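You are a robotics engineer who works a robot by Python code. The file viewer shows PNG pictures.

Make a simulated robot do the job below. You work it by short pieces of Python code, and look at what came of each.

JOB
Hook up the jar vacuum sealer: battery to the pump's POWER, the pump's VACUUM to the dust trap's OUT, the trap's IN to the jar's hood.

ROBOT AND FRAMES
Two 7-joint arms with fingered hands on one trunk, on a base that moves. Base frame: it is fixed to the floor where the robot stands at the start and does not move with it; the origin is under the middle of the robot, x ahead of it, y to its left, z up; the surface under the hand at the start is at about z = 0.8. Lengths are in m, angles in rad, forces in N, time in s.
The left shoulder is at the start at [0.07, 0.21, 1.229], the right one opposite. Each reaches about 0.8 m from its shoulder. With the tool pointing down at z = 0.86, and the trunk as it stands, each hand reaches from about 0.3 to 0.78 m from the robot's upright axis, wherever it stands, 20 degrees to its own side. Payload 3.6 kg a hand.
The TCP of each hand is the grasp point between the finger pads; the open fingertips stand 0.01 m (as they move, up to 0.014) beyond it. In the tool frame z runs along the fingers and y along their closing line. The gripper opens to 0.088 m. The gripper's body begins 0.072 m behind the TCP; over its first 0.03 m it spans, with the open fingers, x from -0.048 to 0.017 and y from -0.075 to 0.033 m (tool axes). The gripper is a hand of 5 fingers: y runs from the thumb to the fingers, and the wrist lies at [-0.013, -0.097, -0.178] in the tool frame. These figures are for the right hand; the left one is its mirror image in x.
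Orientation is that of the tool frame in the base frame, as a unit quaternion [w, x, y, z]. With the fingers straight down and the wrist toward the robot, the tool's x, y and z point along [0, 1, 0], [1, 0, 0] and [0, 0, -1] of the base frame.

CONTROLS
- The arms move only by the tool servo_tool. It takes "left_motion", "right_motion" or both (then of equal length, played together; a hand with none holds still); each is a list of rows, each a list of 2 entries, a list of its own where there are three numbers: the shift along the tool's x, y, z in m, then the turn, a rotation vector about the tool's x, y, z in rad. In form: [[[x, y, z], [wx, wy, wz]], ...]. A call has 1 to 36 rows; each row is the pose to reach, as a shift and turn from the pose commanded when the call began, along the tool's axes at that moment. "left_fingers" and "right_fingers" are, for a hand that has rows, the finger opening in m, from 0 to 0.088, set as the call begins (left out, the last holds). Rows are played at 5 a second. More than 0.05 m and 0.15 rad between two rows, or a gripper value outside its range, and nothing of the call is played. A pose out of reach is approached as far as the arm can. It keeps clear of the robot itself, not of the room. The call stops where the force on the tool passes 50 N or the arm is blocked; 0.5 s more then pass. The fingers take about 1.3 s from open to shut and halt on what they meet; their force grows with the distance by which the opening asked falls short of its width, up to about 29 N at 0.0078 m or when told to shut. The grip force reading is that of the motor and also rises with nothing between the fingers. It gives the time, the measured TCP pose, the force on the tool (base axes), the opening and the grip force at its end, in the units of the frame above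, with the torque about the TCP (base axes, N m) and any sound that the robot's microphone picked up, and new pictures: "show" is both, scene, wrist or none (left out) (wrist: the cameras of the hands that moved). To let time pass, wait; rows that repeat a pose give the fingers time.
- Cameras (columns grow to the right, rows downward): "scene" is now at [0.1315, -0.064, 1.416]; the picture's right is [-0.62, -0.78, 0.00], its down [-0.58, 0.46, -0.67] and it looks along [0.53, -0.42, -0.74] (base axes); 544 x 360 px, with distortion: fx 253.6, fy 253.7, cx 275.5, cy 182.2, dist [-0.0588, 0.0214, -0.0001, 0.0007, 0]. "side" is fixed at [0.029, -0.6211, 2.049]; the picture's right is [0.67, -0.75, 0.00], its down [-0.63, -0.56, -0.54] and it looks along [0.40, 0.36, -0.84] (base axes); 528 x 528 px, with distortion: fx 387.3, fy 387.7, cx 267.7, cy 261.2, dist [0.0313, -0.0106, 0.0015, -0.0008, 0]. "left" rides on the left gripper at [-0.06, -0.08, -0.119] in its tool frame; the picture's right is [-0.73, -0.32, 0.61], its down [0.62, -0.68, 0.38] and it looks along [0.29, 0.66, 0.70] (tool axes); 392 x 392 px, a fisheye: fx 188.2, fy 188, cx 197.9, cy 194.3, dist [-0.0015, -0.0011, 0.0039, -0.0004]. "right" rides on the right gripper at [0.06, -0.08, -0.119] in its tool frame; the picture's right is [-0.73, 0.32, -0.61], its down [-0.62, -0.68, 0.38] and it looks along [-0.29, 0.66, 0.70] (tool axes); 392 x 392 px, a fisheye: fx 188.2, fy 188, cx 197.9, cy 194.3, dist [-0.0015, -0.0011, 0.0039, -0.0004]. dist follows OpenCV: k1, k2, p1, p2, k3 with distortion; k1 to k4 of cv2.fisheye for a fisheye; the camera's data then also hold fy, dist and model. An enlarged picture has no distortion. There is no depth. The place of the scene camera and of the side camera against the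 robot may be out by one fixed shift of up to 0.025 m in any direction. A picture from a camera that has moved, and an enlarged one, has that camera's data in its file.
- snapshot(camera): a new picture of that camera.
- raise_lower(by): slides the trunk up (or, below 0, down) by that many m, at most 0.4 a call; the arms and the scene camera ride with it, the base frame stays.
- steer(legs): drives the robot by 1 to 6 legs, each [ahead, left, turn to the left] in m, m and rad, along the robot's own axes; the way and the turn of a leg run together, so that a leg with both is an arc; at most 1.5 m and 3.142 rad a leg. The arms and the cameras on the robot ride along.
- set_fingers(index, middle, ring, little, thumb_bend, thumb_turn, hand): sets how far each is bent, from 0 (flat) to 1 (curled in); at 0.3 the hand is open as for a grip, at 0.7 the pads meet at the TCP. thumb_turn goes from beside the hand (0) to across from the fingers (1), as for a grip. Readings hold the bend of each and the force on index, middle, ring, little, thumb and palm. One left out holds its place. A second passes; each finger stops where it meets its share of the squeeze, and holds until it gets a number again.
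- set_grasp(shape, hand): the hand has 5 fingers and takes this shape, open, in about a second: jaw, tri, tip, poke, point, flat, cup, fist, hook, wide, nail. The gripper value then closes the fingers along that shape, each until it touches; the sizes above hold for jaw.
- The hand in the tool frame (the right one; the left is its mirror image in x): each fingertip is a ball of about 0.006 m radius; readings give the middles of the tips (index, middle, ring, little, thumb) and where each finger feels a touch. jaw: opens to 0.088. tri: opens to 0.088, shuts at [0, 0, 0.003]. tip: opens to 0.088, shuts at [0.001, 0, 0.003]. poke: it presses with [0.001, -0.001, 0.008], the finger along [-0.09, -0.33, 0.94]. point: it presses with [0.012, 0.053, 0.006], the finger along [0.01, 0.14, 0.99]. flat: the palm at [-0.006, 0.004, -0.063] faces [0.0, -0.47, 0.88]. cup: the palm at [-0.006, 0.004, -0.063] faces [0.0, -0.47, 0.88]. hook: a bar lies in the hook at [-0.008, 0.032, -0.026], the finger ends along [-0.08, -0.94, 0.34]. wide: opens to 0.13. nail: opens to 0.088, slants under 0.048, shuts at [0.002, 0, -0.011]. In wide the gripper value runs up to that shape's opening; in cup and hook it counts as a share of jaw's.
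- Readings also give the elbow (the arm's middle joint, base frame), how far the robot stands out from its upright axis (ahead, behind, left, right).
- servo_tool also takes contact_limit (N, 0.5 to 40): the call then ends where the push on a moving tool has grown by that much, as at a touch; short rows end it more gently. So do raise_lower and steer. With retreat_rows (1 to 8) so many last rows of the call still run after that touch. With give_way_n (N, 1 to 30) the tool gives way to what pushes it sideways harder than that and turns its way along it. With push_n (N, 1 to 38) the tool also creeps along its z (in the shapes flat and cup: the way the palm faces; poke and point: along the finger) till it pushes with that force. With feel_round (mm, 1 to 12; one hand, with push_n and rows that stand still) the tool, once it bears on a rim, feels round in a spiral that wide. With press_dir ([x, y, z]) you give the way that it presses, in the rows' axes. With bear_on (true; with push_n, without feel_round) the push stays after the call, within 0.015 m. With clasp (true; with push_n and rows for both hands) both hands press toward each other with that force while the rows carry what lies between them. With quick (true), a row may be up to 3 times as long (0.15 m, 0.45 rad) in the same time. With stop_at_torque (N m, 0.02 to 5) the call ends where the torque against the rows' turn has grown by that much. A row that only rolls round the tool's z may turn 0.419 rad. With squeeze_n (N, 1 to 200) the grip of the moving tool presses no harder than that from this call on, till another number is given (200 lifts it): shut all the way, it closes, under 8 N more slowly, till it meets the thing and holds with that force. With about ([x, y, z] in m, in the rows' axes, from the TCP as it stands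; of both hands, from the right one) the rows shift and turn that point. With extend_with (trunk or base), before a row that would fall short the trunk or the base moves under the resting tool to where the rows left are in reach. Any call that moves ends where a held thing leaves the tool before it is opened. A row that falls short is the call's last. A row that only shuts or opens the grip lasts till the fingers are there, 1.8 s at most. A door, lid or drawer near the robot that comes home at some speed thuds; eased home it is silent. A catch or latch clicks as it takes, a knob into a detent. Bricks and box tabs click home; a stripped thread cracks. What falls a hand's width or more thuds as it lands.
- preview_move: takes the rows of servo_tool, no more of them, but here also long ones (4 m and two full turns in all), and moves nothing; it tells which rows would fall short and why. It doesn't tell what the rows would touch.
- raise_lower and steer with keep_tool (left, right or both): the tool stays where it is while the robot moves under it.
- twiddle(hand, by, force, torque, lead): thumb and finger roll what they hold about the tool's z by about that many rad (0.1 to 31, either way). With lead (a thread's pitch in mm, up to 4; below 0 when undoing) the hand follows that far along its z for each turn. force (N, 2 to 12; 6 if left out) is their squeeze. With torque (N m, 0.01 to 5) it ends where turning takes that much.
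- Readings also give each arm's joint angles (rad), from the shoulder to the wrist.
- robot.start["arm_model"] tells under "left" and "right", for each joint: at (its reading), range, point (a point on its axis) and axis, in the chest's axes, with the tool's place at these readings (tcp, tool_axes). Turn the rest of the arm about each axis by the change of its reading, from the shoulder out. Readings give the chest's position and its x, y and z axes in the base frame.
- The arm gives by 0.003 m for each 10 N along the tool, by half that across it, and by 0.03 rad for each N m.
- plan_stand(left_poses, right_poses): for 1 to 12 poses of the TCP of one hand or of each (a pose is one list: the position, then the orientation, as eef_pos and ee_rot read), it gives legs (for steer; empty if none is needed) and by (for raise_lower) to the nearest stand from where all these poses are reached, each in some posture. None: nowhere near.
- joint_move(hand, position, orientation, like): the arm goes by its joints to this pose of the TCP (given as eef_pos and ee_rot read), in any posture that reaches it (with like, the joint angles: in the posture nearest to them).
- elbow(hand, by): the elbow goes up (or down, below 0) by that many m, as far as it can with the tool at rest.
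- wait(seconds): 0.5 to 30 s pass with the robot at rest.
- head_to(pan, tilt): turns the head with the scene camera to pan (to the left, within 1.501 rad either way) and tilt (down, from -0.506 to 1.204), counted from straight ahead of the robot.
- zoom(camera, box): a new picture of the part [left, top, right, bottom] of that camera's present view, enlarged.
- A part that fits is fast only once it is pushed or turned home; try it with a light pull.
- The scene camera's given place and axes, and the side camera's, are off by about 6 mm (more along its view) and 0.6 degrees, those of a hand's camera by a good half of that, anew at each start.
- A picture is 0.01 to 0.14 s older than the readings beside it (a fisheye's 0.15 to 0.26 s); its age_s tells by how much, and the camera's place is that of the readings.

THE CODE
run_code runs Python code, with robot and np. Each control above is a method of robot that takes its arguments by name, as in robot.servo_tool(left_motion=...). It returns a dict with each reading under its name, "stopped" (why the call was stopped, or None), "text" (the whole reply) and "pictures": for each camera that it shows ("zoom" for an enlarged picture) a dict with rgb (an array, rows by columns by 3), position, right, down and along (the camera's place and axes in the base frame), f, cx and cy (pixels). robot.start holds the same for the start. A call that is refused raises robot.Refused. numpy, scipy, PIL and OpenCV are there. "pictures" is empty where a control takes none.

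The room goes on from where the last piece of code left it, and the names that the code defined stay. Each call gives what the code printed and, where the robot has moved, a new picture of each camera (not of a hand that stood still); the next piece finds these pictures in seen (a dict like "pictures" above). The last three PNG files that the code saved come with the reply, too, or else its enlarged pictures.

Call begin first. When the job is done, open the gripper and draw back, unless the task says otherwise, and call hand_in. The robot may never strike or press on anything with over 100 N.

Request:
begin()

```text
The code runs in /workdir/runs/start0.
time_s: 0.0
left_eef_pos: [0.5679, -0.0247, 1.136]
left_ee_rot: [-0.001, 0.707, 0.707, 0.0]
left_force: [-0.2, -0.3, 0.2]
left_moment: [0.0, 0.0, -0.01]
left_width: 0.0877
left_gripper_force: 0.1
left_shape: jaw
left_bend: [0.3, 0.3, 0.3, 0.3, 0.3, 0.97]
left_finger forces: [0.0, 0.1, 0.0, 0.1, 0.0, 0.1]
left_fingertips: [[-0.0051, 0.0482, 0.0021], [0.0088, 0.0494, 0.0031], [0.0227, 0.0498, -0.0003], [0.0356, 0.0482, -0.0156], [0.0009, -0.0507, 0.0011]]
left_joint angles: [1.834, 0.262, -1.637, 1.571, 1.197, -1.412, 1.353]
left_elbow: [0.3632, 0.2605, 1.3075]
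right_eef_pos: [0.3367, -0.4587, 1.0857]
right_ee_rot: [-0.002, 0.707, 0.707, 0.0]
right_force: [0.4, 0.0, 0.6]
right_moment: [-0.01, -0.01, 0.0]
right_width: 0.0876
right_gripper_force: 0.0
right_shape: jaw
right_bend: [0.3, 0.3, 0.3, 0.3, 0.3, 0.97]
right_finger forces: [0.0, 0.0, 0.0, 0.0, 0.1, 0.1]
right_fingertips: [[0.0048, 0.0491, 0.0019], [-0.0085, 0.05, 0.0037], [-0.0229, 0.0496, -0.0003], [-0.0364, 0.0476, -0.0162], [-0.0004, -0.0501, 0.0006]]
right_joint angles: [0.185, 2.562, -0.897, 2.25, 0.25, 0.173, 1.874]
right_elbow: [0.0433, -0.3983, 1.471]
trunk travel left (down, up): [-0.765, 0.175]
robot x, y, heading: [-0.0026, 0.0007, -0.001]
stands out: [0.632, 0.267, 0.319, 0.519]
chest position: [0.0024, -0.0013, 1.2291]
chest axes: [[1.0, 0.0, -0.0022], [0.0, 1.0, 0.0013], [0.0022, -0.0013, 1.0]]
head pan, tilt: [-0.67, 0.831]
at 0 s; pictures: scene, right, left, side
```

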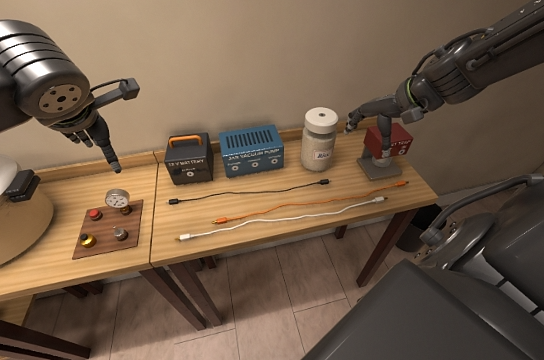

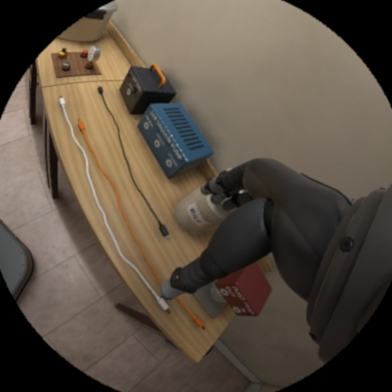

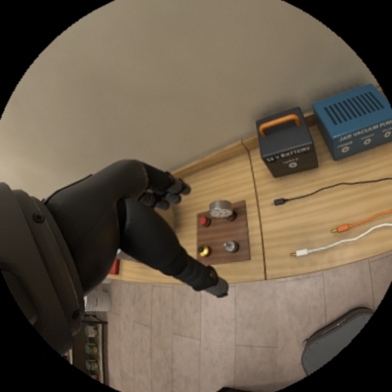

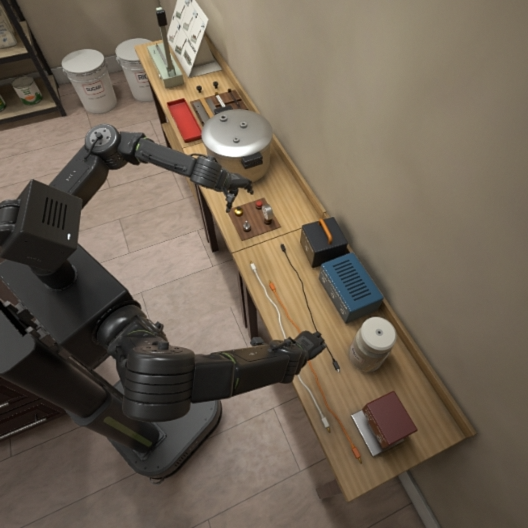

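```python
import PIL.Image as I, cv2, json
print(robot.start.keys())
print(robot.start['arm_model'])
def save(p,name,scale=1):
    im=I.fromarray(np.asarray(p['rgb']).astype(np.uint8))
    if scale!=1: im=im.resize((int(im.width*scale),int(im.height*scale)),I.LANCZOS)
    im.save(name)
for n,b in [('a',[155,110,295,200]),('b',[290,95,430,195]),('c',[155,170,295,260])]:
    r=robot.zoom(camera='scene',box=b); p=r['pictures']['zoom']; save(p,n+'.png'); print({k:v for k,v in p.items() if k!='rgb'},p['rgb'].shape)
print({k:v for k,v in robot.start['pictures']['scene'].items() if k!='rgb'})
```

```text
dict_keys(['stopped', 'text', 'time_s', 'left_eef_pos', 'left_ee_rot', 'left_force', 'left_moment', 'left_width', 'left_gripper_force', 'left_shape', 'left_bend', 'left_finger forces', 'left_fingertips', 'left_joint angles', 'left_elbow', 'right_eef_pos', 'right_ee_rot', 'right_force', 'right_moment', 'right_width', 'right_gripper_force', 'right_shape', 'right_bend', 'right_finger forces', 'right_fingertips', 'right_joint angles', 'right_elbow', 'trunk travel left (down, up)', 'robot x, y, heading', 'stands out', 'chest position', 'chest axes', 'head pan, tilt', 'pictures', 'arm_model'])
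{'left': {'at': [1.83486, 0.2611, -1.63782, 1.57097, 1.19677, -1.41215, 1.3528], 'range': [[-1.15192, 2.96706], [-0.40143, 2.56563], [-2.56563, 2.56563], [0.03491, 2.51327], [-2.86234, 2.86234], [-1.41372, 1.41372], [-3.00197, 3.00197]], 'point': [[0.0673, 0.144, 0.0001], [0.0673, 0.2119, 0.0], [0.1531, 0.2357, 0.0234], [0.361, 0.2631, 0.078], [0.4129, 0.1808, 0.0858], [0.4656, -0.0101, 0.0867], [0.4988, -0.0101, 0.0428]], 'axis': [[0.0, -1.0, 0.0013], [-0.2631, 0.0013, 0.9648], [-0.9321, -0.2584, -0.2538], [0.2458, 0.0634, -0.9672], [-0.2659, 0.964, -0.0044], [-0.7778, -0.2172, -0.5897], [-0.6043, 0.0009, 0.7968]], 'slides': [False, False, False, False, False, False, False], 'tcp': [0.563, -0.0229, -0.0908], 'tool_axes': [[-0.0002, 1.0, -0.0012], [1.0, 0.0002, 0.0031], [0.0031, -0.0012, -1.0]]}, 'right': {'at': [0.185, 2.56249, -0.89762, 2.25043, 0.24976, 0.17314, 1.87448], 'range': [[-1.15192, 2.96706], [-0.40143, 2.56563], [-2.56563, 2.56563], [0.03491, 2.51327], [-2.86234, 2.86234], [-1.41372, 1.41372], [-3.00197, 3.00197]], 'point': [[0.0673, -0.1407, 0.0005], [0.0673, -0.2087, 0.0006], [0.053, -0.2589, 0.0763], [0.0397, -0.3953, 0.2442], [0.1081, -0.4351, 0.1871], [0.2341, -0.468, 0.0379], [0.2673, -0.468, -0.0059]], 'axis': [[0.0, -1.0, 0.0013], [-0.9825, -0.0002, -0.1861], [-0.1557, -0.5462, 0.823], [0.7047, 0.5224, 0.4801], [0.6362, -0.1659, -0.7534], [0.7605, 0.2995, 0.5762], [0.6043, -0.0015, -0.7968]], 'slides': [False, False, False, False, False, False, False], 'tcp': [0.3315, -0.4557, -0.1397], 'tool_axes': [[0.0005, 1.0, -0.0015], [1.0, -0.0005, 0.0031], [0.0031, -0.0015, -1.0]]}}
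{'position': array([ 0.1315, -0.064 ,  1.416 ]), 'right': array([-6.211e-01, -7.837e-01,  3.000e-04]), 'down': array([-0.5798,  0.4593, -0.6729]), 'along': array([ 0.5272, -0.4182, -0.7397]), 'f': 970.2, 'cx': 469.1, 'cy': 285.0, 'age_s': 0.037} (358, 544, 3)
{'position': array([ 0.1315, -0.064 ,  1.416 ]), 'right': array([-6.211e-01, -7.837e-01,  3.000e-04]), 'down': array([-0.5798,  0.4593, -0.6729]), 'along': array([ 0.5272, -0.4182, -0.7397]), 'f': 888.5, 'cx': -30.5, 'cy': 312.7, 'age_s': 0.037} (358, 544, 3)
{'position': array([ 0.1315, -0.064 ,  1.416 ]), 'right': array([-6.211e-01, -7.837e-01,  3.000e-04]), 'down': array([-0.5798,  0.4593, -0.6729]), 'along': array([ 0.5272, -0.4182, -0.7397]), 'f': 969.7, 'cx': 469.1, 'cy': 51.3, 'age_s': 0.037} (358, 544, 3)
{'position': array([ 0.1315, -0.064 ,  1.416 ]), 'right': array([-6.211e-01, -7.837e-01,  3.000e-04]), 'down': array([-0.5798,  0.4593, -0.6729]), 'along': array([ 0.5272, -0.4182, -0.7397]), 'f': 253.6, 'cx': 275.5, 'cy': 182.2, 'fy': 253.7, 'dist': array([-0.0588,  0.0214, -0.0001,  0.0007,  0.    ]), 'model': 'radial', 'age_s': 0.037}
at 0 s; pictures: a.png, b.png, c.png
```

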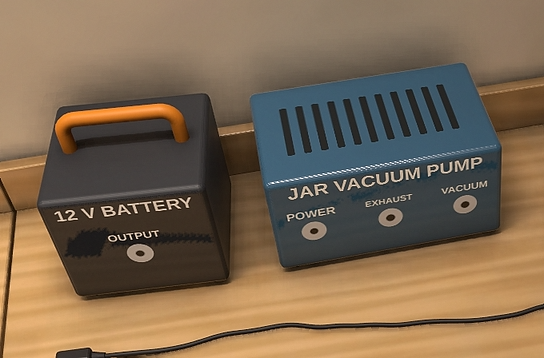

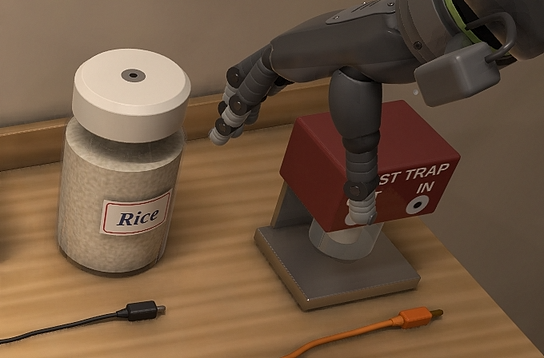

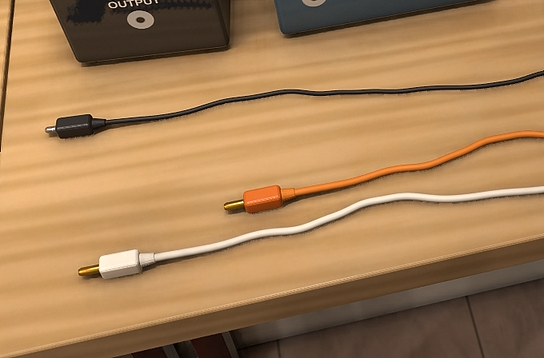

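```python
Z={}
def zoom(cam,box,name):
    r=robot.zoom(camera=cam,box=box); p=r['pictures']['zoom']; Z[name]=p; save(p,name+'.png'); return p
zoom('scene',[335,165,425,225],'a')
zoom('side',[290,290,440,470],'b')
zoom('side',[230,205,400,345],'c')
for k in 'abc': print({kk:v for kk,v in Z[k].items() if kk!='rgb'},Z[k]['rgb'].shape)
```

```text
{'position': array([ 0.1315, -0.064 ,  1.416 ]), 'right': array([-6.211e-01, -7.837e-01,  3.000e-04]), 'down': array([-0.5798,  0.4593, -0.6729]), 'along': array([ 0.5272, -0.4182, -0.7397]), 'f': 1486.5, 'cx': -349.5, 'cy': 102.6, 'age_s': 0.037} (358, 544, 3)
{'position': array([ 0.029 , -0.6211,  2.049 ]), 'right': array([ 0.6668, -0.7452,  0.    ]), 'down': array([-0.6264, -0.5605, -0.5417]), 'along': array([ 0.4037,  0.3612, -0.8405]), 'f': 1149.5, 'cx': -23.4, 'cy': -84.8, 'age_s': 0.024} (528, 528, 3)
{'position': array([ 0.029 , -0.6211,  2.049 ]), 'right': array([ 0.6668, -0.7452,  0.    ]), 'down': array([-0.6264, -0.5605, -0.5417]), 'along': array([ 0.4037,  0.3612, -0.8405]), 'f': 1205.8, 'cx': 117.1, 'cy': 221.2, 'age_s': 0.024} (528, 528, 3)
at 0 s; pictures: a.png, b.png, c.png
```

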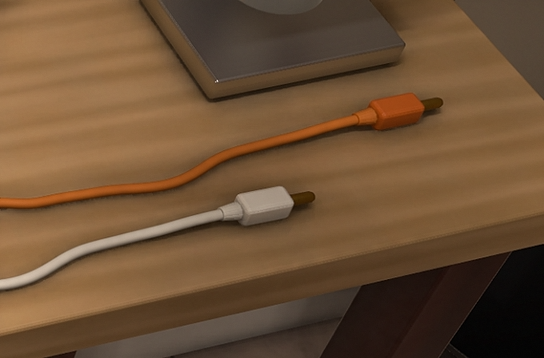

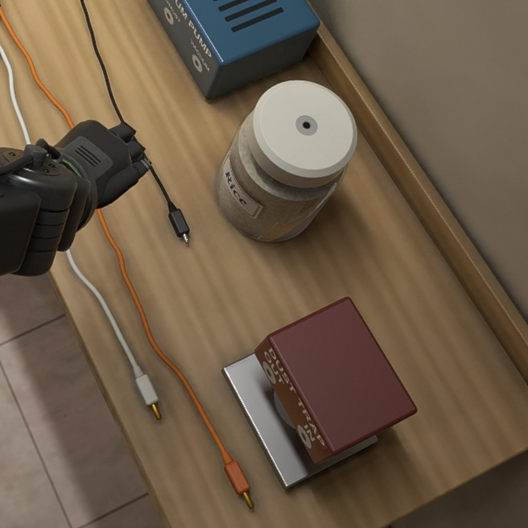

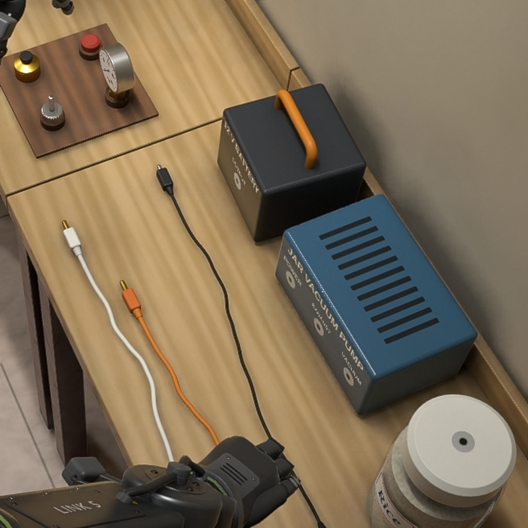

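```python
from scipy.spatial.transform import Rotation as Rot
np.set_printoptions(precision=4,suppress=True,linewidth=150)
def ray(p,uv):
    u,v=uv
    f=p['f']; fy=p.get('fy',f)
    if 'dist' in p and p.get('dist') is not None and np.any(p['dist']):
        K=np.array([[f,0,p['cx']],[0,fy,p['cy']],[0,0,1.]])
        if len(p['dist'])==4:
            xd=np.array([(u-p['cx'])/f,(v-p['cy'])/fy]); td=np.linalg.norm(xd); k=p['dist']; t=td
            for _ in range(20): t=td/(1+k[0]*t**2+k[1]*t**4+k[2]*t**6+k[3]*t**8)
            c=np.r_[xd/max(td,1e-9)*np.sin(t),np.cos(t)]
        else:
            x=cv2.undistortPoints(np.array([[[u,v]]],float),K,np.array(p['dist'],float))[0,0]; c=np.r_[x,1]
    else: c=np.array([(u-p['cx'])/f,(v-p['cy'])/fy,1])
    d=c[0]*np.array(p['right'])+c[1]*np.array(p['down'])+c[2]*np.array(p['along'])
    return np.array(p['position'],float),d/np.linalg.norm(d)
def proj(p,X):
    d=np.array(X,float)-np.array(p['position']); c=np.array([d@p['right'],d@p['down'],d@p['along']])
    f=p['f']; fy=p.get('fy',f)
    if 'dist' in p and p.get('dist') is not None and np.any(p['dist']):
        k=p['dist']
        if len(k)==4:
            r=np.hypot(c[0],c[1]); t=np.arctan2(r,c[2]); td=t*(1+k[0]*t**2+k[1]*t**4+k[2]*t**6+k[3]*t**8); x=c[:2]/max(r,1e-9)*td
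        else:
            x=c[:2]/c[2]; r2=x@x; x=x*(1+k[0]*r2+k[1]*r2**2+k[4]*r2**3)+np.array([2*k[2]*x[0]*x[1]+k[3]*(r2+2*x[0]**2),k[2]*(r2+2*x[1]**2)+2*k[3]*x[0]*x[1]])
    else: x=c[:2]/c[2]
    return np.array([x[0]*f+p['cx'],x[1]*fy+p['cy']])
def onz(p,uv,z):
    o,d=ray(p,uv); return o+d*(z-o[2])/d[2]
def onplane(p,uv,P0,n):
    o,d=ray(p,uv); return o+d*((np.array(P0)-o)@n)/(d@n)
def tri(*obs):
    A=np.zeros((3,3));b=np.zeros(3);rs=[ray(p,uv) for p,uv in obs]
    for o,d in rs:
        M=np.eye(3)-np.outer(d,d);A+=M;b+=M@o
    X=np.linalg.solve(A,b)
    return X,[round(float(np.linalg.norm((np.eye(3)-np.outer(d,d))@(X-o))),4) for o,d in rs]
Zs=dict(Z)
sa=zoom('scene',[155,110,295,200],'sa'); sb=zoom('scene',[290,95,430,195],'sb'); sc=zoom('scene',[155,170,295,260],'sc')
A,B,C=Zs['a'],Zs['b'],Zs['c']
pts={'bat':[(sa,(140,253)),(C,(238,181))],'power':[(sa,(314,231)),(C,(292,279))],'exh':[(sa,(390,217)),(C,(319,326))],'vac':[(sa,(464,204)),(C,(348,376))],
'hood':[(sb,(133,75)),(B,(306,125))],'in':[(sb,(417,205)),(B,(305,436))],
'blkL':[(sc,(74,126)),(C,(165,180))],'orL':[(sc,(262,198)),(C,(131,300))],'whL':[(sc,(120,264)),(C,(72,239))],
'blkR':[(sb,(142,311)),(B,(178,222))],'orR':[(A,(396,111)),(B,(236,476))],'whR':[(A,(264,205)),(B,(146,389))],
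'blkLtip':[(sc,(46,131)),(C,(159,165))],'orLtip':[(sc,(225,208)),(C,(123,281))],'whLtip':[(sc,(79,273)),(C,(65,221))],
'blkRtip':[(sb,(165,310)),(B,(188,243))],'orRtip':[(A,(442,102)),(B,(251,509))],'whRtip':[(A,(314,197)),(B,(158,418))],
'pumpFRbot':[(sa,(499,232)),(C,(361,414))],'batFRbot':[(sa,(229,283)),(C,(256,242))],
'pumpFLtop':[(sa,(265,184)),(C,(285,232))],'pumpFRtop':[(sa,(502,149)),(C,(371,378))],
'trapbaseFL':[(A,(213,98)),(B,(223,371))],'trapFRtop':[(sb,(462,156)),(B,(333,452))]}
P0={}
for k,o in pts.items():
    P0[k],e=tri(*o); print(k,P0[k],e)
```

```text
bat [ 0.7264 -0.189   0.8645] [0.0104, 0.0104]
power [ 0.666  -0.3152  0.8583] [0.0092, 0.0092]
exh [ 0.6381 -0.3735  0.8598] [0.0081, 0.0081]
vac [ 0.6115 -0.4324  0.859 ] [0.0069, 0.0069]
hood [ 0.5589 -0.5724  1.0017] [0.0054, 0.0054]
in [ 0.3524 -0.7321  0.9103] [0.002, 0.002]
blkL [ 0.6909 -0.1068  0.8267] [0.0099, 0.0099]
orL [ 0.5348 -0.1872  0.8352] [0.0075, 0.0075]
whL [ 0.5475 -0.0835  0.8382] [0.009, 0.009]
blkR [ 0.4631 -0.5215  0.825 ] [0.0047, 0.0047]
orR [ 0.3032 -0.7105  0.822 ] [0.0019, 0.0019]
whR [ 0.3072 -0.5978  0.8254] [0.0021, 0.0021]
blkLtip [ 0.7026 -0.0872  0.8253] [0.0114, 0.0114]
orLtip [ 0.5484 -0.1627  0.8305] [0.0087, 0.0087]
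whLtip [ 0.5621 -0.0585  0.8336] [0.0095, 0.0095]
blkRtip [ 0.4536 -0.5427  0.8201] [0.0047, 0.0047]
orRtip [ 0.2908 -0.7376  0.8202] [0.0007, 0.0007]
whRtip [ 0.2944 -0.623   0.8244] [0.0016, 0.0016]
pumpFRbot [ 0.6033 -0.4635  0.815 ] [0.0088, 0.0088]
batFRbot [ 0.6976 -0.2432  0.8183] [0.0114, 0.0114]
pumpFLtop [ 0.6793 -0.2876  0.9149] [0.0081, 0.0081]
pumpFRtop [ 0.5979 -0.4604  0.9137] [0.0074, 0.0074]
trapbaseFL [ 0.3736 -0.6457  0.8174] [0.0033, 0.0033]
trapFRtop [ 0.3439 -0.7525  0.9585] [0.0021, 0.0021]
at 0 s; pictures: sa.png, sb.png, sc.png
```

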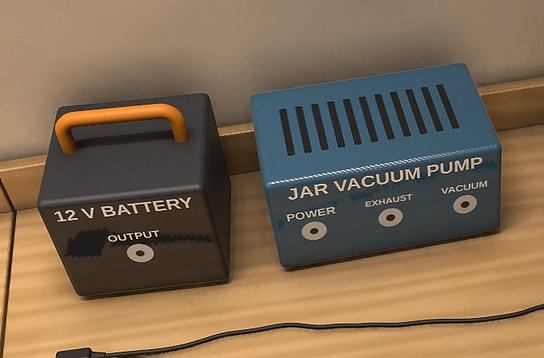

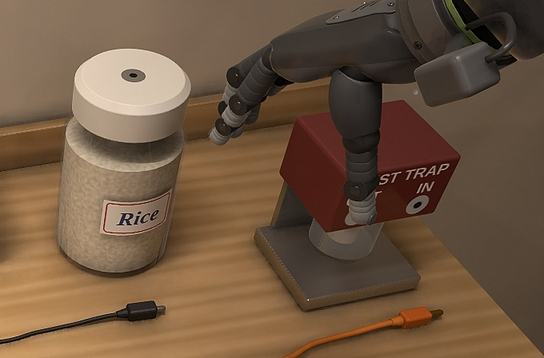

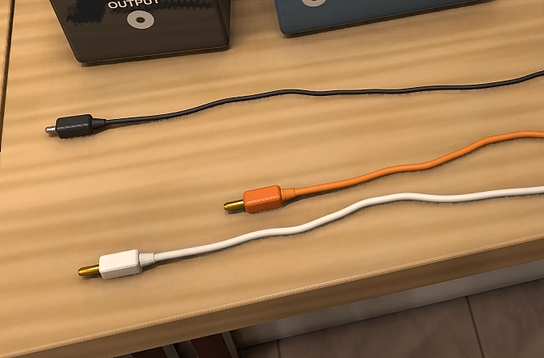

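```python
S=dict(robot.start)
def upd(r):
    global S
    for k,v in r.items():
        if k not in ('pictures',): S[k]=v
    return r
def q2R(q): return Rot.from_quat([q[1],q[2],q[3],q[0]]).as_matrix()
def R2q(R):
    q=Rot.from_matrix(R).as_quat(); return [float(q[3]),float(q[0]),float(q[1]),float(q[2])]
def pose(h): return np.array(S[h+'_eef_pos'],float),q2R(S[h+'_ee_rot'])
def brief(h):
    p,R=pose(h); print(h,'T',np.round(w2t(p),4),'F',S[h+'_force'],'M',S[h+'_moment'],'w',S[h+'_width'],'g',S[h+'_gripper_force'],'stop',S.get('stopped'))
TH=np.radians(-25.0)
def Rz(a): return Rot.from_euler('z',a).as_matrix()
RT=Rz(TH)
def t2w(p): return RT@np.array(p,float)
def w2t(p): return RT.T@np.array(p,float)
R0=np.array([[0,1,0],[1,0,0],[0,0,-1.]]).T
def Rtool(yaw,tilt=0,roll=0):
    # yaw deg relative to table frame; tilt about tool y ; roll about tool x
    return RT@Rz(np.radians(yaw))@R0@Rot.from_euler('y',np.radians(tilt)).as_matrix()@Rot.from_euler('x',np.radians(roll)).as_matrix()
def rows_to(h,way,step=0.03,astep=0.1):
    p0,Rr=pose(h); rows=[]; pp,Rp=p0,Rr
    for p,R in way:
        p=np.array(p,float); R=Rp if R is None else R
        rv=Rot.from_matrix(Rp.T@R).as_rotvec()
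        n=int(max(1,np.ceil(np.linalg.norm(p-pp)/step),np.ceil(np.linalg.norm(rv)/astep)))
        for i in range(1,n+1):
            s=i/n; pi=pp+(p-pp)*s; Ri=Rp@Rot.from_rotvec(rv*s).as_matrix()
            rows.append([(Rr.T@(pi-p0)).tolist(),Rot.from_matrix(Rr.T@Ri).as_rotvec().tolist()])
        pp,Rp=p,R
    return rows
def go(h,way,step=0.03,astep=0.1,fing=None,hold=0,**kw):
    rows=rows_to(h,way,step,astep); rows+= [rows[-1]]*hold
    assert len(rows)<=36,len(rows)
    a={h+'_motion':rows}
    if fing is not None: a[h+'_fingers']=fing
    r=upd(robot.servo_tool(**a,**kw)); return r
def prev(h,way,step=0.05,astep=0.15):
    r=robot.preview_move(**{h+'_motion':rows_to(h,way,step,astep)}); print(r['text']); return r
def fingers(h,w,n=2,**kw):
    return upd(robot.servo_tool(**{h+'_motion':[[[0,0,0],[0,0,0]]]*n,h+'_fingers':w},**kw))
for k in P0: print(k,w2t(P0[k]))
for sh in ['tri','tip','nail']:
    r=upd(robot.set_grasp(shape=sh,hand='right')); print(sh,r['right_fingertips'],r['right_bend'])
    for w in (0.04,0.017):
        r=fingers('right',w); print(sh,w,r['right_fingertips'],r['right_bend'],r['right_width'])
r=upd(robot.set_grasp(shape='tri',hand='right'))
r=fingers('right',0.017)
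print(r['text'])
```

```text
bat [0.7382 0.1357 0.8645]
power [ 0.7368 -0.0043  0.8583]
exh [ 0.7362 -0.0688  0.8598]
vac [ 0.737  -0.1334  0.859 ]
hood [ 0.7485 -0.2826  1.0017]
in [ 0.6288 -0.5145  0.9103]
blkL [0.6713 0.1952 0.8267]
orL [0.5638 0.0563 0.8352]
whL [0.5315 0.1557 0.8382]
blkR [ 0.6401 -0.2769  0.825 ]
orR [ 0.575  -0.5158  0.822 ]
whR [ 0.5311 -0.412   0.8254]
blkLtip [0.6736 0.2179 0.8253]
orLtip [0.5657 0.0843 0.8305]
whLtip [0.5342 0.1845 0.8336]
blkRtip [ 0.6404 -0.3001  0.8201]
orRtip [ 0.5753 -0.5456  0.8202]
whRtip [ 0.5301 -0.4402  0.8244]
pumpFRbot [ 0.7427 -0.1651  0.815 ]
batFRbot [0.735  0.0744 0.8183]
pumpFLtop [0.7372 0.0265 0.9149]
pumpFRtop [ 0.7364 -0.1646  0.9137]
trapbaseFL [ 0.6115 -0.4273  0.8174]
trapFRtop [ 0.6297 -0.5367  0.9585]
tri [[0.0069, 0.0496, 0.0023], [-0.0071, 0.0494, 0.0033], [-0.0207, -0.0071, -0.0437], [-0.0304, -0.0075, -0.0469], [-0.0004, -0.0501, 0.0006]] [0.31, 0.3, 0.92, 0.92, 0.3, 0.97]
tri 0.04 [[0.0065, 0.0268, 0.0034], [-0.0071, 0.0253, 0.0037], [-0.0211, -0.0064, -0.046], [-0.0299, -0.0076, -0.0516], [-0.0008, -0.0267, 0.0019]] [0.52, 0.53, 0.95, 0.96, 0.51, 1.0] 0.0394
tri 0.017 [[0.0081, 0.0141, 0.0029], [-0.0073, 0.0136, 0.003], [-0.0211, -0.0064, -0.046], [-0.0314, -0.0071, -0.0518], [-0.0005, -0.0144, 0.0014]] [0.62, 0.62, 0.95, 0.96, 0.62, 1.0] 0.0169
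tip [[0.0011, 0.0444, 0.0031], [-0.0066, -0.0023, -0.0373], [-0.0211, -0.0064, -0.046], [-0.0314, -0.0071, -0.0518], [0.0002, -0.0493, 0.0016]] [0.33, 0.92, 0.95, 0.96, 0.33, 0.97]
tip 0.04 [[-0.0004, 0.0257, 0.0025], [-0.008, -0.0032, -0.0403], [-0.021, -0.0061, -0.0474], [-0.03, -0.0068, -0.0524], [0.0002, -0.0272, 0.0021]] [0.51, 0.93, 0.95, 0.96, 0.51, 1.0] 0.0409
tip 0.017 [[0.0003, 0.0128, 0.0029], [-0.007, -0.0027, -0.0388], [-0.0205, -0.006, -0.0455], [-0.03, -0.0068, -0.0524], [0.0, -0.0141, 0.0028]] [0.63, 0.93, 0.95, 0.96, 0.64, 1.0] 0.0142
nail [[0.0, 0.0459, 0.0032], [-0.007, -0.0027, -0.0388], [-0.0205, -0.006, -0.0455], [-0.03, -0.0068, -0.0524], [-0.0008, -0.0484, 0.0009]] [0.33, 0.93, 0.95, 0.96, 0.35, 0.98]
nail 0.04 [[0.0005, 0.0263, -0.0107], [-0.0073, -0.0025, -0.0401], [-0.0205, -0.006, -0.0455], [-0.0311, -0.0065, -0.0521], [0.0004, -0.0267, -0.0108]] [0.59, 0.93, 0.95, 0.96, 0.39, 1.0] 0.0408
nail 0.017 [[0.0014, 0.0158, -0.0096], [-0.0073, -0.0025, -0.0401], [-0.0205, -0.006, -0.0455], [-0.0302, -0.0071, -0.0523], [0.002, -0.0148, -0.012]] [0.72, 0.93, 0.95, 0.96, 0.5, 1.0] 0.018
time_s: 15.5
left_eef_pos: [0.5676, -0.0246, 1.1363]
left_ee_rot: [-0.001, 0.707, 0.707, 0.0]
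left_force: [-0.3, -0.3, 0.5]
left_mean force: [0.15, 0.11, 0.04]
left_moment: [-0.01, -0.01, -0.03]
left_width: 0.0877
left_gripper_force: 0.0
left_shape: jaw
left_bend: [0.3, 0.3, 0.3, 0.3, 0.3, 0.97]
left_finger forces: [0.1, 0.1, 0.0, 0.0, 0.1, 0.0]
left_fingertips: [[-0.0051, 0.0482, 0.0021], [0.0088, 0.0494, 0.0031], [0.0227, 0.0498, -0.0003], [0.0356, 0.0482, -0.0156], [0.0009, -0.0507, 0.0011]]
left_joint angles: [1.836, 0.26, -1.637, 1.571, 1.199, -1.414, 1.353]
left_elbow: [0.3642, 0.2584, 1.3071]
right_eef_pos: [0.335, -0.4578, 1.0874]
right_ee_rot: [-0.002, 0.707, 0.707, 0.0]
right_force: [0.2, 0.6, 0.1]
right_mean force: [-0.2, 0.06, 0.23]
right_moment: [0.0, -0.02, -0.05]
right_width: 0.016
right_gripper_force: 0.1
right_shape: tri
right_bend: [0.62, 0.62, 0.95, 0.96, 0.63, 1.0]
right_finger forces: [0.0, 0.0, 0.0, 0.0, 0.0, 0.0]
right_fingertips: [[0.0075, 0.0142, 0.003], [-0.0082, 0.013, 0.0042], [-0.0208, -0.0055, -0.0466], [-0.031, -0.0075, -0.0527], [-0.0001, -0.0148, 0.0016]]
right_joint angles: [0.188, 2.569, -0.901, 2.255, 0.25, 0.176, 1.874]
right_elbow: [0.041, -0.3971, 1.4744]
right joints allow a turn about the tool's z of: [0.0, -1.92]
trunk travel left (down, up): [-0.765, 0.175]
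robot x, y, heading: [-0.0026, 0.0007, -0.001]
stands out: [0.632, 0.267, 0.319, 0.518]
chest position: [0.0024, -0.0013, 1.2291]
chest axes: [[1.0, 0.0, -0.0022], [0.0, 1.0, 0.0013], [0.0022, -0.0013, 1.0]]
head pan, tilt: [-0.67, 0.831]
at 15 s; pictures: scene, right, side
```

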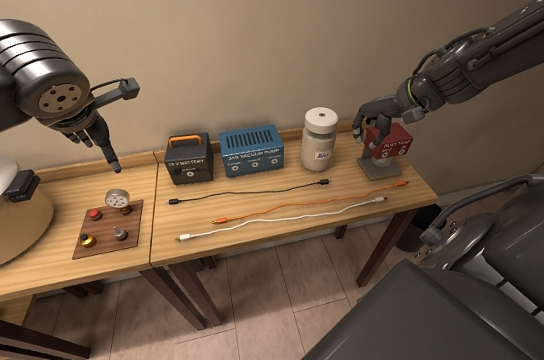

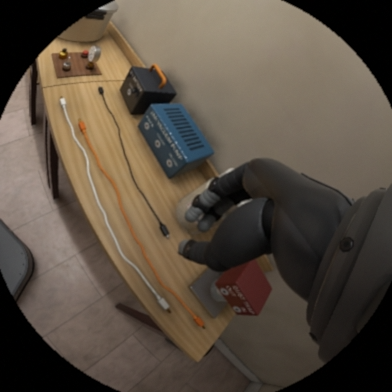

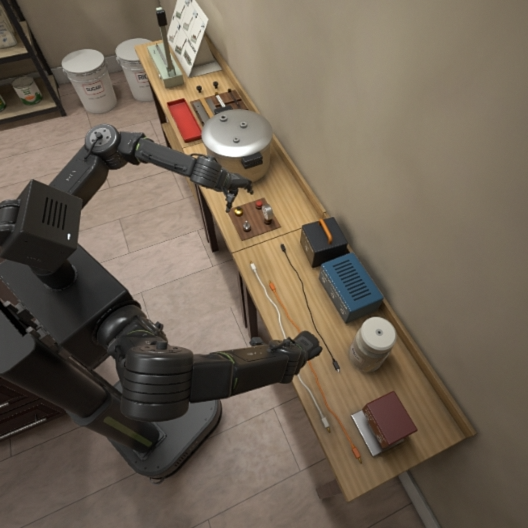

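```python
r=upd(robot.head_to(pan=-0.3,tilt=1.2)); p=r['pictures']['scene']; Z['down']=p; save(p,'a.png',2)
zoom('side',[80,300,290,510],'b')
zoom('side',[170,170,380,380],'c')
```

```text
at 17 s; pictures: scene, side, a.png, b.png, c.png
```

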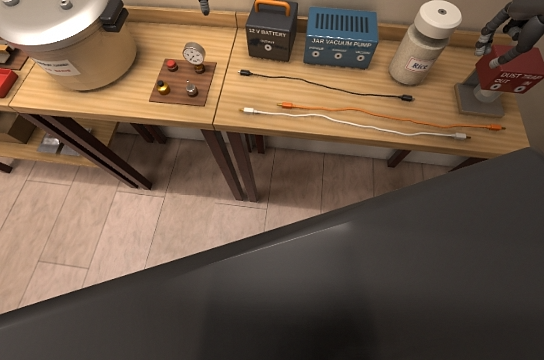

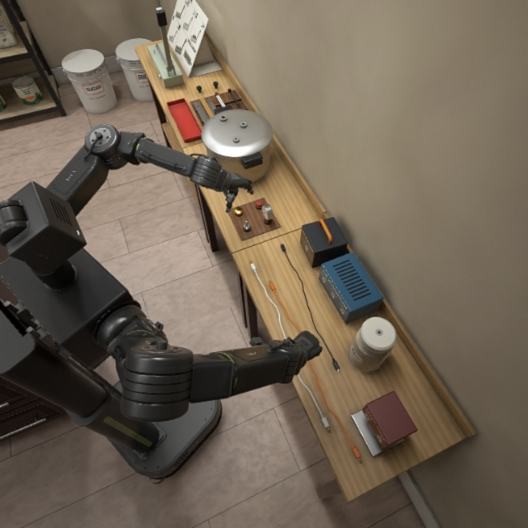

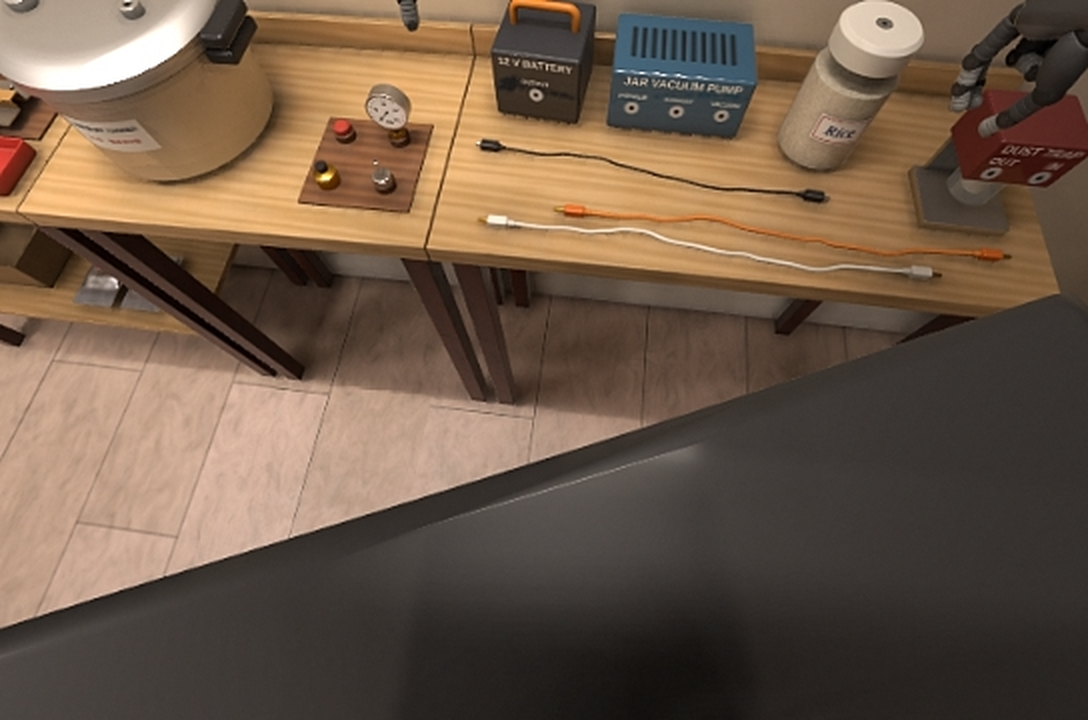

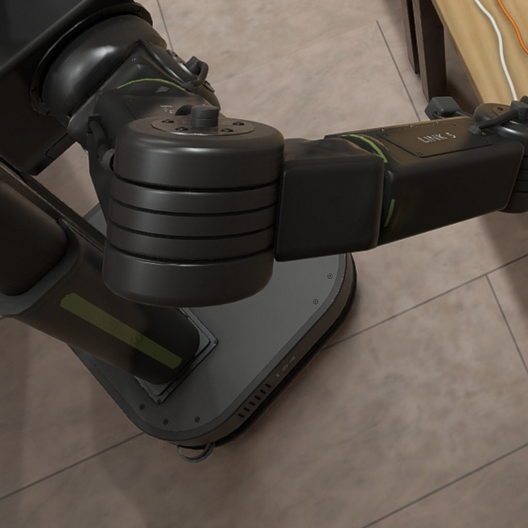

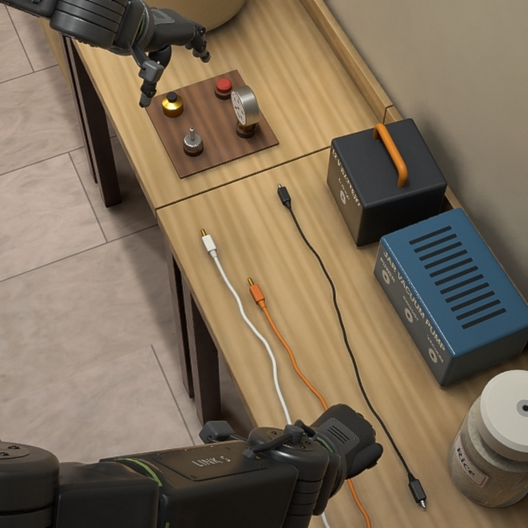

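```python
b=Z['b'];c=Z['c'];d=Z['down']
for uv in [(350,270),(335,320),(215,437),(170,437),(130,420)]: print('base',onz(b,uv,0.2),onz(b,uv,0.3))
for uv in [(239,200),(253,202),(148,188),(133,187)]: print('leg',w2t(onz(d,uv,0.0)))
for uv in [(213,124),(10,107),(440,144)]: print('edge',w2t(onz(d,uv,0.81)))
AM=robot.start['arm_model']
def fk(h,q,allp=False):
    m=AM[h]; R=np.eye(3); t=np.zeros(3); pts=[];axs=[]
    for i in range(7):
        a=np.array(m['axis'][i]);p=np.array(m['point'][i])
        pts.append(R@p+t);axs.append(R@a)
        Ri=Rot.from_rotvec(a/np.linalg.norm(a)*(q[i]-m['at'][i])).as_matrix()
        t=R@(p-Ri@p)+t; R=R@Ri
    P=R@np.array(m['tcp'])+t; Rt=R@np.array(m['tool_axes']).T
    return (P,Rt,np.array(pts),np.array(axs)) if allp else (P,Rt)
def ik(h,P,R,q0,it=80,marg=0.05):
    rg=np.array(AM[h]['range']);lo=rg[:,0]+marg;hi=rg[:,1]-marg;q=np.clip(np.array(q0,float),lo,hi)
    for k in range(it):
        p,Rt,pts,axs=fk(h,q,True)
        e=np.r_[P-p,0.2*Rot.from_matrix(R@Rt.T).as_rotvec()]
        if np.linalg.norm(e)<3e-4 and k>12: break
        J=np.vstack([np.cross(axs,p-pts).T,0.2*axs.T])
        w=np.ones(7)
        for _ in range(2):
            Jw=J*w; Ji=Jw.T@np.linalg.inv(Jw@Jw.T+1e-4*np.eye(6))
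            mid=(lo+hi)/2; x=(q-mid)/((hi-lo)/2)
            dq=Ji@e+ (np.eye(7)-Ji@Jw)@(-0.25*x**5*w)*(k<it-15 and k<10)
            w=np.where(((q<=lo+1e-6)&(dq<0))|((q>=hi-1e-6)&(dq>0)),0,w)
        q=np.clip(q+dq*min(1,0.4/max(1e-9,np.abs(dq).max())),lo,hi)
    return q,np.linalg.norm(e),float(np.min(np.minimum(q-rg[:,0],rg[:,1]-q)))
def chest():
    return np.array(S['chest position']),np.array(S['chest axes']).T
cp,cR=chest()
for h in ('left','right'):
    P,R=fk(h,S[h+'_joint angles']); print(cR@P+cp,S[h+'_eef_pos'])
print(np.array(AM['right']['tool_axes']))
def pl(pT,R): return list(map(float,t2w(pT)))+R2q(R)
r=robot.plan_stand(right_poses=[pl([0.671,0.195,0.815],Rtool(0)),pl([0.72,0.136,0.855],Rtool(-90)),pl([0.66,0.136,0.855],Rtool(-90))]); print(r['text'])
r=robot.plan_stand(left_poses=[pl([0.64,-0.277,0.815],Rtool(0)),pl([0.72,0.0,0.855],Rtool(90)),pl([0.66,0.0,0.855],Rtool(90))]); print(r['text'])
r=robot.plan_stand(right_poses=[pl([0.64,-0.277,0.815],Rtool(0)),pl([0.72,0.0,0.855],Rtool(90)),pl([0.66,0.0,0.855],Rtool(90))]); print(r['text'])
r=robot.plan_stand(left_poses=[pl([0.671,0.195,0.815],Rtool(0)),pl([0.72,0.136,0.855],Rtool(-90)),pl([0.66,0.136,0.855],Rtool(-90))]); print(r['text'])
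```

```text
base [ 0.1853 -0.187   0.2   ] [ 0.1768 -0.2104  0.3   ]
base [ 0.1085 -0.2278  0.2   ] [ 0.1042 -0.2491  0.3   ]
base [-0.1508 -0.2106  0.2   ] [-0.141  -0.2328  0.3   ]
base [-0.2006 -0.1549  0.2   ] [-0.1882 -0.1801  0.3   ]
base [-0.2294 -0.0851  0.2   ] [-0.2154 -0.1141  0.3   ]
leg [0.5112 0.2947 0.    ]
leg [0.5103 0.2134 0.    ]
leg [0.5101 0.8425 0.    ]
leg [0.5038 0.935  0.    ]
edge [0.4799 0.2492 0.81  ]
edge [0.4638 0.8509 0.81  ]
edge [ 0.5015 -0.3558  0.81  ]
[ 0.5646 -0.0246  1.1376] [0.5676, -0.0247, 1.1363]
[ 0.3318 -0.4564  1.0889] [0.335, -0.4578, 1.0873]
[[ 0.0005  1.     -0.0015]
 [ 1.     -0.0005  0.0031]
 [ 0.0031 -0.0015 -1.    ]]
legs: [[0.225, 0.0, 0.0]]
by: -0.1
legs: [[0.15, -0.375, 0.0]]
by: 0.0
legs: [[0.15, -0.075, 0.0]]
by: 0.0
legs: [[0.3, -0.225, 0.0]]
by: 0.0
at 17 s; pictures: scene, side
```

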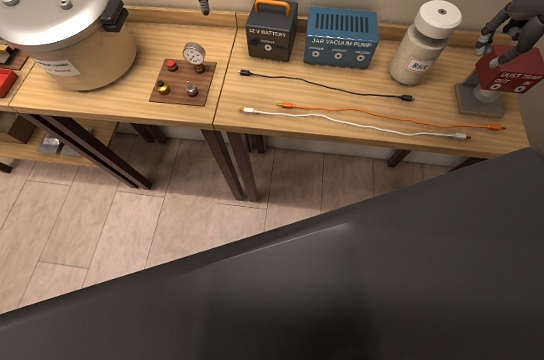

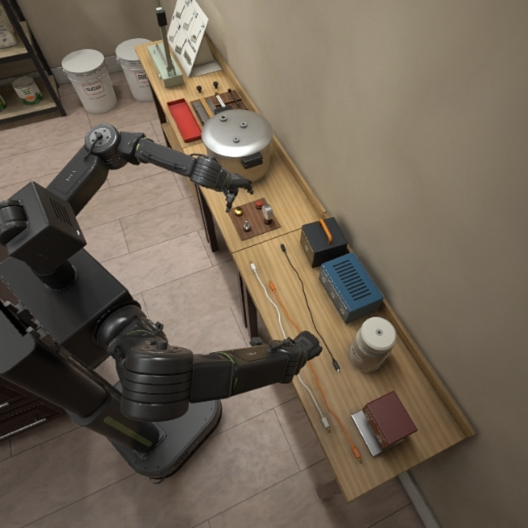

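```python
import time
def to_chest(stand,PT,R):
    u,v,hd,dz=stand; Rb=RT@Rz(np.radians(hd)); o=t2w([u,v,1.229+dz])+Rb@np.array([0.005,-0.002,0])
    return Rb.T@(t2w(PT)-o),Rb.T@R
seeds={'right':[[0.8,0.8,-1.0,1.3,0.5,0.3,1.0],[0.185,2.0,-0.9,1.8,0.25,0.17,1.8],[1.2,0.4,-1.2,1.0,1.0,-0.5,0.5]],
       'left':[[0.8,0.8,-1.0,1.3,0.5,0.3,1.0],[0.185,2.0,-0.9,1.8,0.25,0.17,1.8],[1.5,0.4,-1.5,1.3,1.0,-1.0,1.3]]}
def evalpath(h,stand,path,verbose=False):
    best=(-1,None)
    for s in seeds[h][:2]:
        q=s; m=9; qs=[]
        for PT,R in path:
            P,Rc=to_chest(stand,PT,R); q,e,mg=ik(h,P,Rc,q,it=35)
            if e>1e-3: m=-e;break
            m=min(m,mg); qs.append(q)
        if m>best[0]: best=(m,qs)
    return best
t0=time.time()
path1=[([0.671,0.195,0.815],Rtool(0)),([0.66,0.16,0.855],Rtool(-45)),([0.66,0.136,0.855],Rtool(-90)),([0.72,0.136,0.855],Rtool(-90))]
res=[]
for hd in (-40,-20,0,25):
  for v in (0.1,0.25,0.4,0.55):
    for dz in (0,-0.08):
        st=(0.15,v,hd,dz); m,qs=evalpath('right',st,path1); res.append((round(m,2),st,qs))
res.sort(key=lambda x:-x[0])
for r_ in res[:14]: print(r_[0],r_[1],None if not r_[2] else (np.round(r_[2][0],2),np.round(r_[2][-1],2)))
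print(time.time()-t0)
```

```text
0.14 (0.15, 0.55, 25, -0.08) (array([ 0.44,  1.91, -1.33,  1.99,  0.27, -0.35,  1.73]), array([-0.58,  1.99, -0.22,  1.65,  1.35, -1.15,  2.38]))
0.13 (0.15, 0.4, 25, -0.08) (array([-0.68,  1.26,  0.24,  2.23,  0.48, -1.07,  1.21]), array([-0.89,  2.34,  0.09,  1.79,  1.58, -1.17,  2.69]))
0.09 (0.15, 0.55, 25, 0) (array([-0.92,  1.  ,  0.48,  1.81,  0.67, -0.62,  0.66]), array([-1.07,  1.99,  0.07,  1.51,  1.31, -1.01,  2.48]))
0.05 (0.15, 0.4, -20, 0) (array([ 0.85,  0.35, -1.29,  1.43,  0.45, -0.99,  0.82]), array([ 1.35, -0.29, -2.35,  0.4 ,  1.54, -1.36,  2.06]))
0.05 (0.15, 0.4, -20, -0.08) (array([ 1.05,  0.43, -1.38,  1.61,  0.61, -1.12,  0.91]), array([ 1.67, -0.23, -2.5 ,  0.77,  1.8 , -1.36,  2.16]))
0.05 (0.15, 0.55, -20, -0.08) (array([ 1.33,  0.7 , -1.72,  1.49,  0.97, -0.72,  0.74]), array([ 1.55,  0.11, -2.16,  0.71,  1.38, -1.36,  1.93]))
0.05 (0.15, 0.4, 0, 0) (array([ 0.53,  0.77, -0.96,  1.77,  0.36, -1.07,  0.95]), array([ 1.58,  0.36, -2.33,  1.21,  1.43, -1.36,  2.51]))
0.05 (0.15, 0.4, 0, -0.08) (array([ 0.77,  0.9 , -1.09,  1.94,  0.53, -1.2 ,  1.03]), array([ 1.84,  0.35, -2.47,  1.36,  1.61, -1.36,  2.49]))
0.05 (0.15, 0.55, 0, 0) (array([ 0.71,  1.13, -1.22,  1.63,  0.66, -0.65,  0.86]), array([ 1.43,  0.71, -2.05,  1.14,  1.12, -1.35,  2.22]))
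0.05 (0.15, 0.55, 0, -0.08) (array([ 0.91,  1.25, -1.29,  1.81,  0.82, -0.78,  0.82]), array([ 1.76,  0.72, -2.33,  1.31,  1.33, -1.36,  2.23]))
-0.0 (0.15, 0.55, -20, 0) (array([ 1.16,  0.61, -1.7 ,  1.31,  0.86, -0.59,  0.74]), array([ 1.44,  0.3 , -2.08,  1.05,  1.14, -1.36,  2.19]))
-0.01 (0.15, 0.25, 0, -0.08) (array([ 1.16,  0.53, -1.58,  1.83,  0.53, -1.33,  1.44]), array([ 1.91, -0.  , -2.49,  1.48,  1.87, -1.36,  2.78]))
-0.01 (0.15, 0.25, 25, -0.08) (array([-1.1 ,  2.47,  0.32,  2.19,  0.53, -0.98,  2.42]), array([-1.04,  2.5 ,  0.45,  2.18,  1.15, -1.28,  2.75]))
-0.02 (0.15, 0.25, -20, -0.08) (array([ 0.92,  0.03, -1.29,  1.48,  0.37, -1.33,  0.98]), array([ 1.72, -0.19, -2.13,  1.42,  1.22, -1.33,  2.17]))
3.1769912242889404
at 17 s; pictures: none, as the robot has not moved
```

```python
def search(h,path,hds,vs,dzs=(0,-0.1),us=(0.15,),top=8):
    res=[]
    for u in us:
     for hd in hds:
      for v in vs:
        for dz in dzs:
            st=(u,v,hd,dz); m,qs=evalpath(h,st,path); res.append((round(m,2),st,qs))
    res.sort(key=lambda x:-x[0])
    for r_ in res[:top]: print(r_[0],r_[1],None if not r_[2] else (np.round(r_[2][0],2),np.round(r_[2][-1],2)))
for roll,tilt in ((20,0),(35,0),(20,10)):
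    print(roll,tilt,'toolz',w2t(Rtool(-90,tilt,roll)[:,2]))
    path1=[([0.671,0.195,0.815],Rtool(0,tilt)),([0.66,0.16,0.855],Rtool(-45,tilt,roll/2)),([0.66,0.136,0.855],Rtool(-90,tilt,roll)),([0.72,0.136,0.855],Rtool(-90,tilt,roll))]
    search('right',path1,(-40,-20,0,25),(0.1,0.25,0.4,0.55))
```

```text
20 0 toolz [-0.      0.342  -0.9397]
0.32 (0.15, 0.55, 25, -0.1) (array([ 0.39,  1.97, -1.26,  2.02,  0.33, -0.34,  1.7 ]), array([-0.06,  1.87, -0.54,  1.56,  1.61, -1.1 ,  1.98]))
0.29 (0.15, 0.55, 25, 0) (array([ 0.57,  1.69, -1.56,  1.81, -0.04, -0.38,  1.97]), array([ 0.56,  1.54, -1.12,  1.41,  1.32, -1.12,  2.01]))
0.23 (0.15, 0.4, 25, -0.1) (array([-0.09,  1.74, -0.55,  2.26,  0.46, -0.88,  1.69]), array([-0.59,  2.11, -0.04,  1.81,  1.69, -1.04,  2.41]))
0.11 (0.15, 0.55, 0, 0) (array([ 0.71,  1.13, -1.22,  1.63,  0.66, -0.65,  0.86]), array([ 1.32,  0.84, -1.76,  1.07,  1.3 , -1.25,  1.92]))
0.1 (0.15, 0.4, -20, 0) (array([ 0.85,  0.35, -1.29,  1.43,  0.45, -0.99,  0.82]), array([ 1.35, -0.03, -1.89,  0.61,  1.41, -1.32,  1.96]))
0.1 (0.15, 0.4, 0, 0) (array([ 0.53,  0.77, -0.96,  1.77,  0.36, -1.07,  0.95]), array([ 1.46,  0.62, -1.98,  1.27,  1.38, -1.28,  2.32]))
0.09 (0.15, 0.25, 0, -0.1) (array([ 1.28,  0.53, -1.67,  1.86,  0.61, -1.32,  1.5 ]), array([ 1.8 ,  0.27, -2.21,  1.33,  1.77, -1.32,  2.53]))
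0.07 (0.15, 0.4, 0, -0.1) (array([ 0.84,  0.92, -1.12,  1.98,  0.58, -1.23,  1.05]), array([ 1.78,  0.65, -2.17,  1.42,  1.59, -1.34,  2.31]))
35 0 toolz [-0.      0.5736 -0.8192]
0.41 (0.15, 0.55, 25, 0) (array([ 0.57,  1.69, -1.56,  1.81, -0.04, -0.38,  1.97]), array([ 0.5 ,  1.55, -1.1 ,  1.25,  1.72, -1.  ,  1.67]))
0.34 (0.15, 0.55, 25, -0.1) (array([ 0.39,  1.97, -1.26,  2.02,  0.33, -0.34,  1.7 ]), array([ 0.14,  1.81, -0.71,  1.41,  1.9 , -1.08,  1.66]))
0.25 (0.15, 0.4, 25, -0.1) (array([-0.09,  1.74, -0.55,  2.26,  0.46, -0.88,  1.69]), array([-0.36,  1.87, -0.14,  1.75,  1.76, -1.04,  2.17]))
0.2 (0.15, 0.4, 25, 0) (array([ 0.06,  1.42, -0.83,  2.04,  0.22, -0.87,  1.63]), array([ 0.36,  1.41, -0.77,  1.61,  1.36, -1.2 ,  2.18]))
0.17 (0.15, 0.55, 0, 0) (array([ 0.71,  1.13, -1.22,  1.63,  0.66, -0.65,  0.86]), array([ 1.22,  0.86, -1.57,  0.91,  1.51, -1.23,  1.64]))
0.15 (0.15, 0.4, -20, 0) (array([ 0.85,  0.35, -1.29,  1.43,  0.45, -0.99,  0.82]), array([ 1.31,  0.04, -1.73,  0.55,  1.54, -1.26,  1.77]))
0.14 (0.15, 0.4, 0, 0) (array([ 0.53,  0.77, -0.96,  1.77,  0.36, -1.07,  0.95]), array([ 1.34,  0.74, -1.77,  1.24,  1.49, -1.2 ,  2.11]))
0.13 (0.15, 0.25, -20, 0) (array([ 0.68, -0.04, -1.15,  1.29,  0.14, -1.17,  0.83]), array([ 1.28, -0.24, -1.76,  0.5 ,  1.51, -1.29,  2.  ]))
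20 10 toolz [ 0.1632  0.342  -0.9254]
0.48 (0.15, 0.55, 25, 0) (array([ 1.13,  1.72, -2.09,  1.73, -0.27, -0.15,  2.22]), array([ 0.68,  1.63, -1.34,  1.56,  1.21, -0.9 ,  2.21]))
0.42 (0.15, 0.55, 25, -0.1) (array([ 0.54,  1.96, -1.41,  1.94,  0.39, -0.11,  1.69]), array([ 0.39,  1.86, -0.93,  1.7 ,  1.4 , -0.99,  2.13]))
0.21 (0.15, 0.55, -20, 0) (array([ 1.32,  0.59, -1.99,  1.23,  1.33, -0.32,  0.59]), array([ 1.27,  0.3 , -1.62,  0.73,  1.14, -1.14,  1.82]))
0.17 (0.15, 0.4, 25, -0.1) (array([ 0.17,  1.78, -0.86,  2.23,  0.39, -0.63,  1.82]), array([-0.41,  1.9 , -0.08,  1.95,  1.33, -1.13,  2.61]))
0.16 (0.15, 0.55, 0, 0) (array([ 0.9 ,  1.17, -1.48,  1.56,  0.94, -0.42,  0.79]), array([ 1.12,  0.96, -1.46,  1.28,  1.04, -1.21,  2.05]))
0.15 (0.15, 0.4, -20, -0.1) (array([ 1.13,  0.51, -1.43,  1.63,  0.8 , -0.96,  0.95]), array([ 1.65,  0.18, -2.  ,  1.15,  1.47, -1.26,  2.27]))
0.15 (0.15, 0.55, -20, -0.1) (array([ 1.48,  0.72, -1.89,  1.46,  1.33, -0.54,  0.62]), array([ 1.55,  0.4 , -1.86,  0.96,  1.38, -1.23,  1.9 ]))
0.13 (0.15, 0.4, 25, 0) (array([ 0.25,  1.5 , -1.1 ,  2.  ,  0.12, -0.62,  1.89]), array([ 0.48,  1.41, -0.95,  1.81,  0.97, -1.29,  2.55]))
at 17 s; pictures: none, as the robot has not moved
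```

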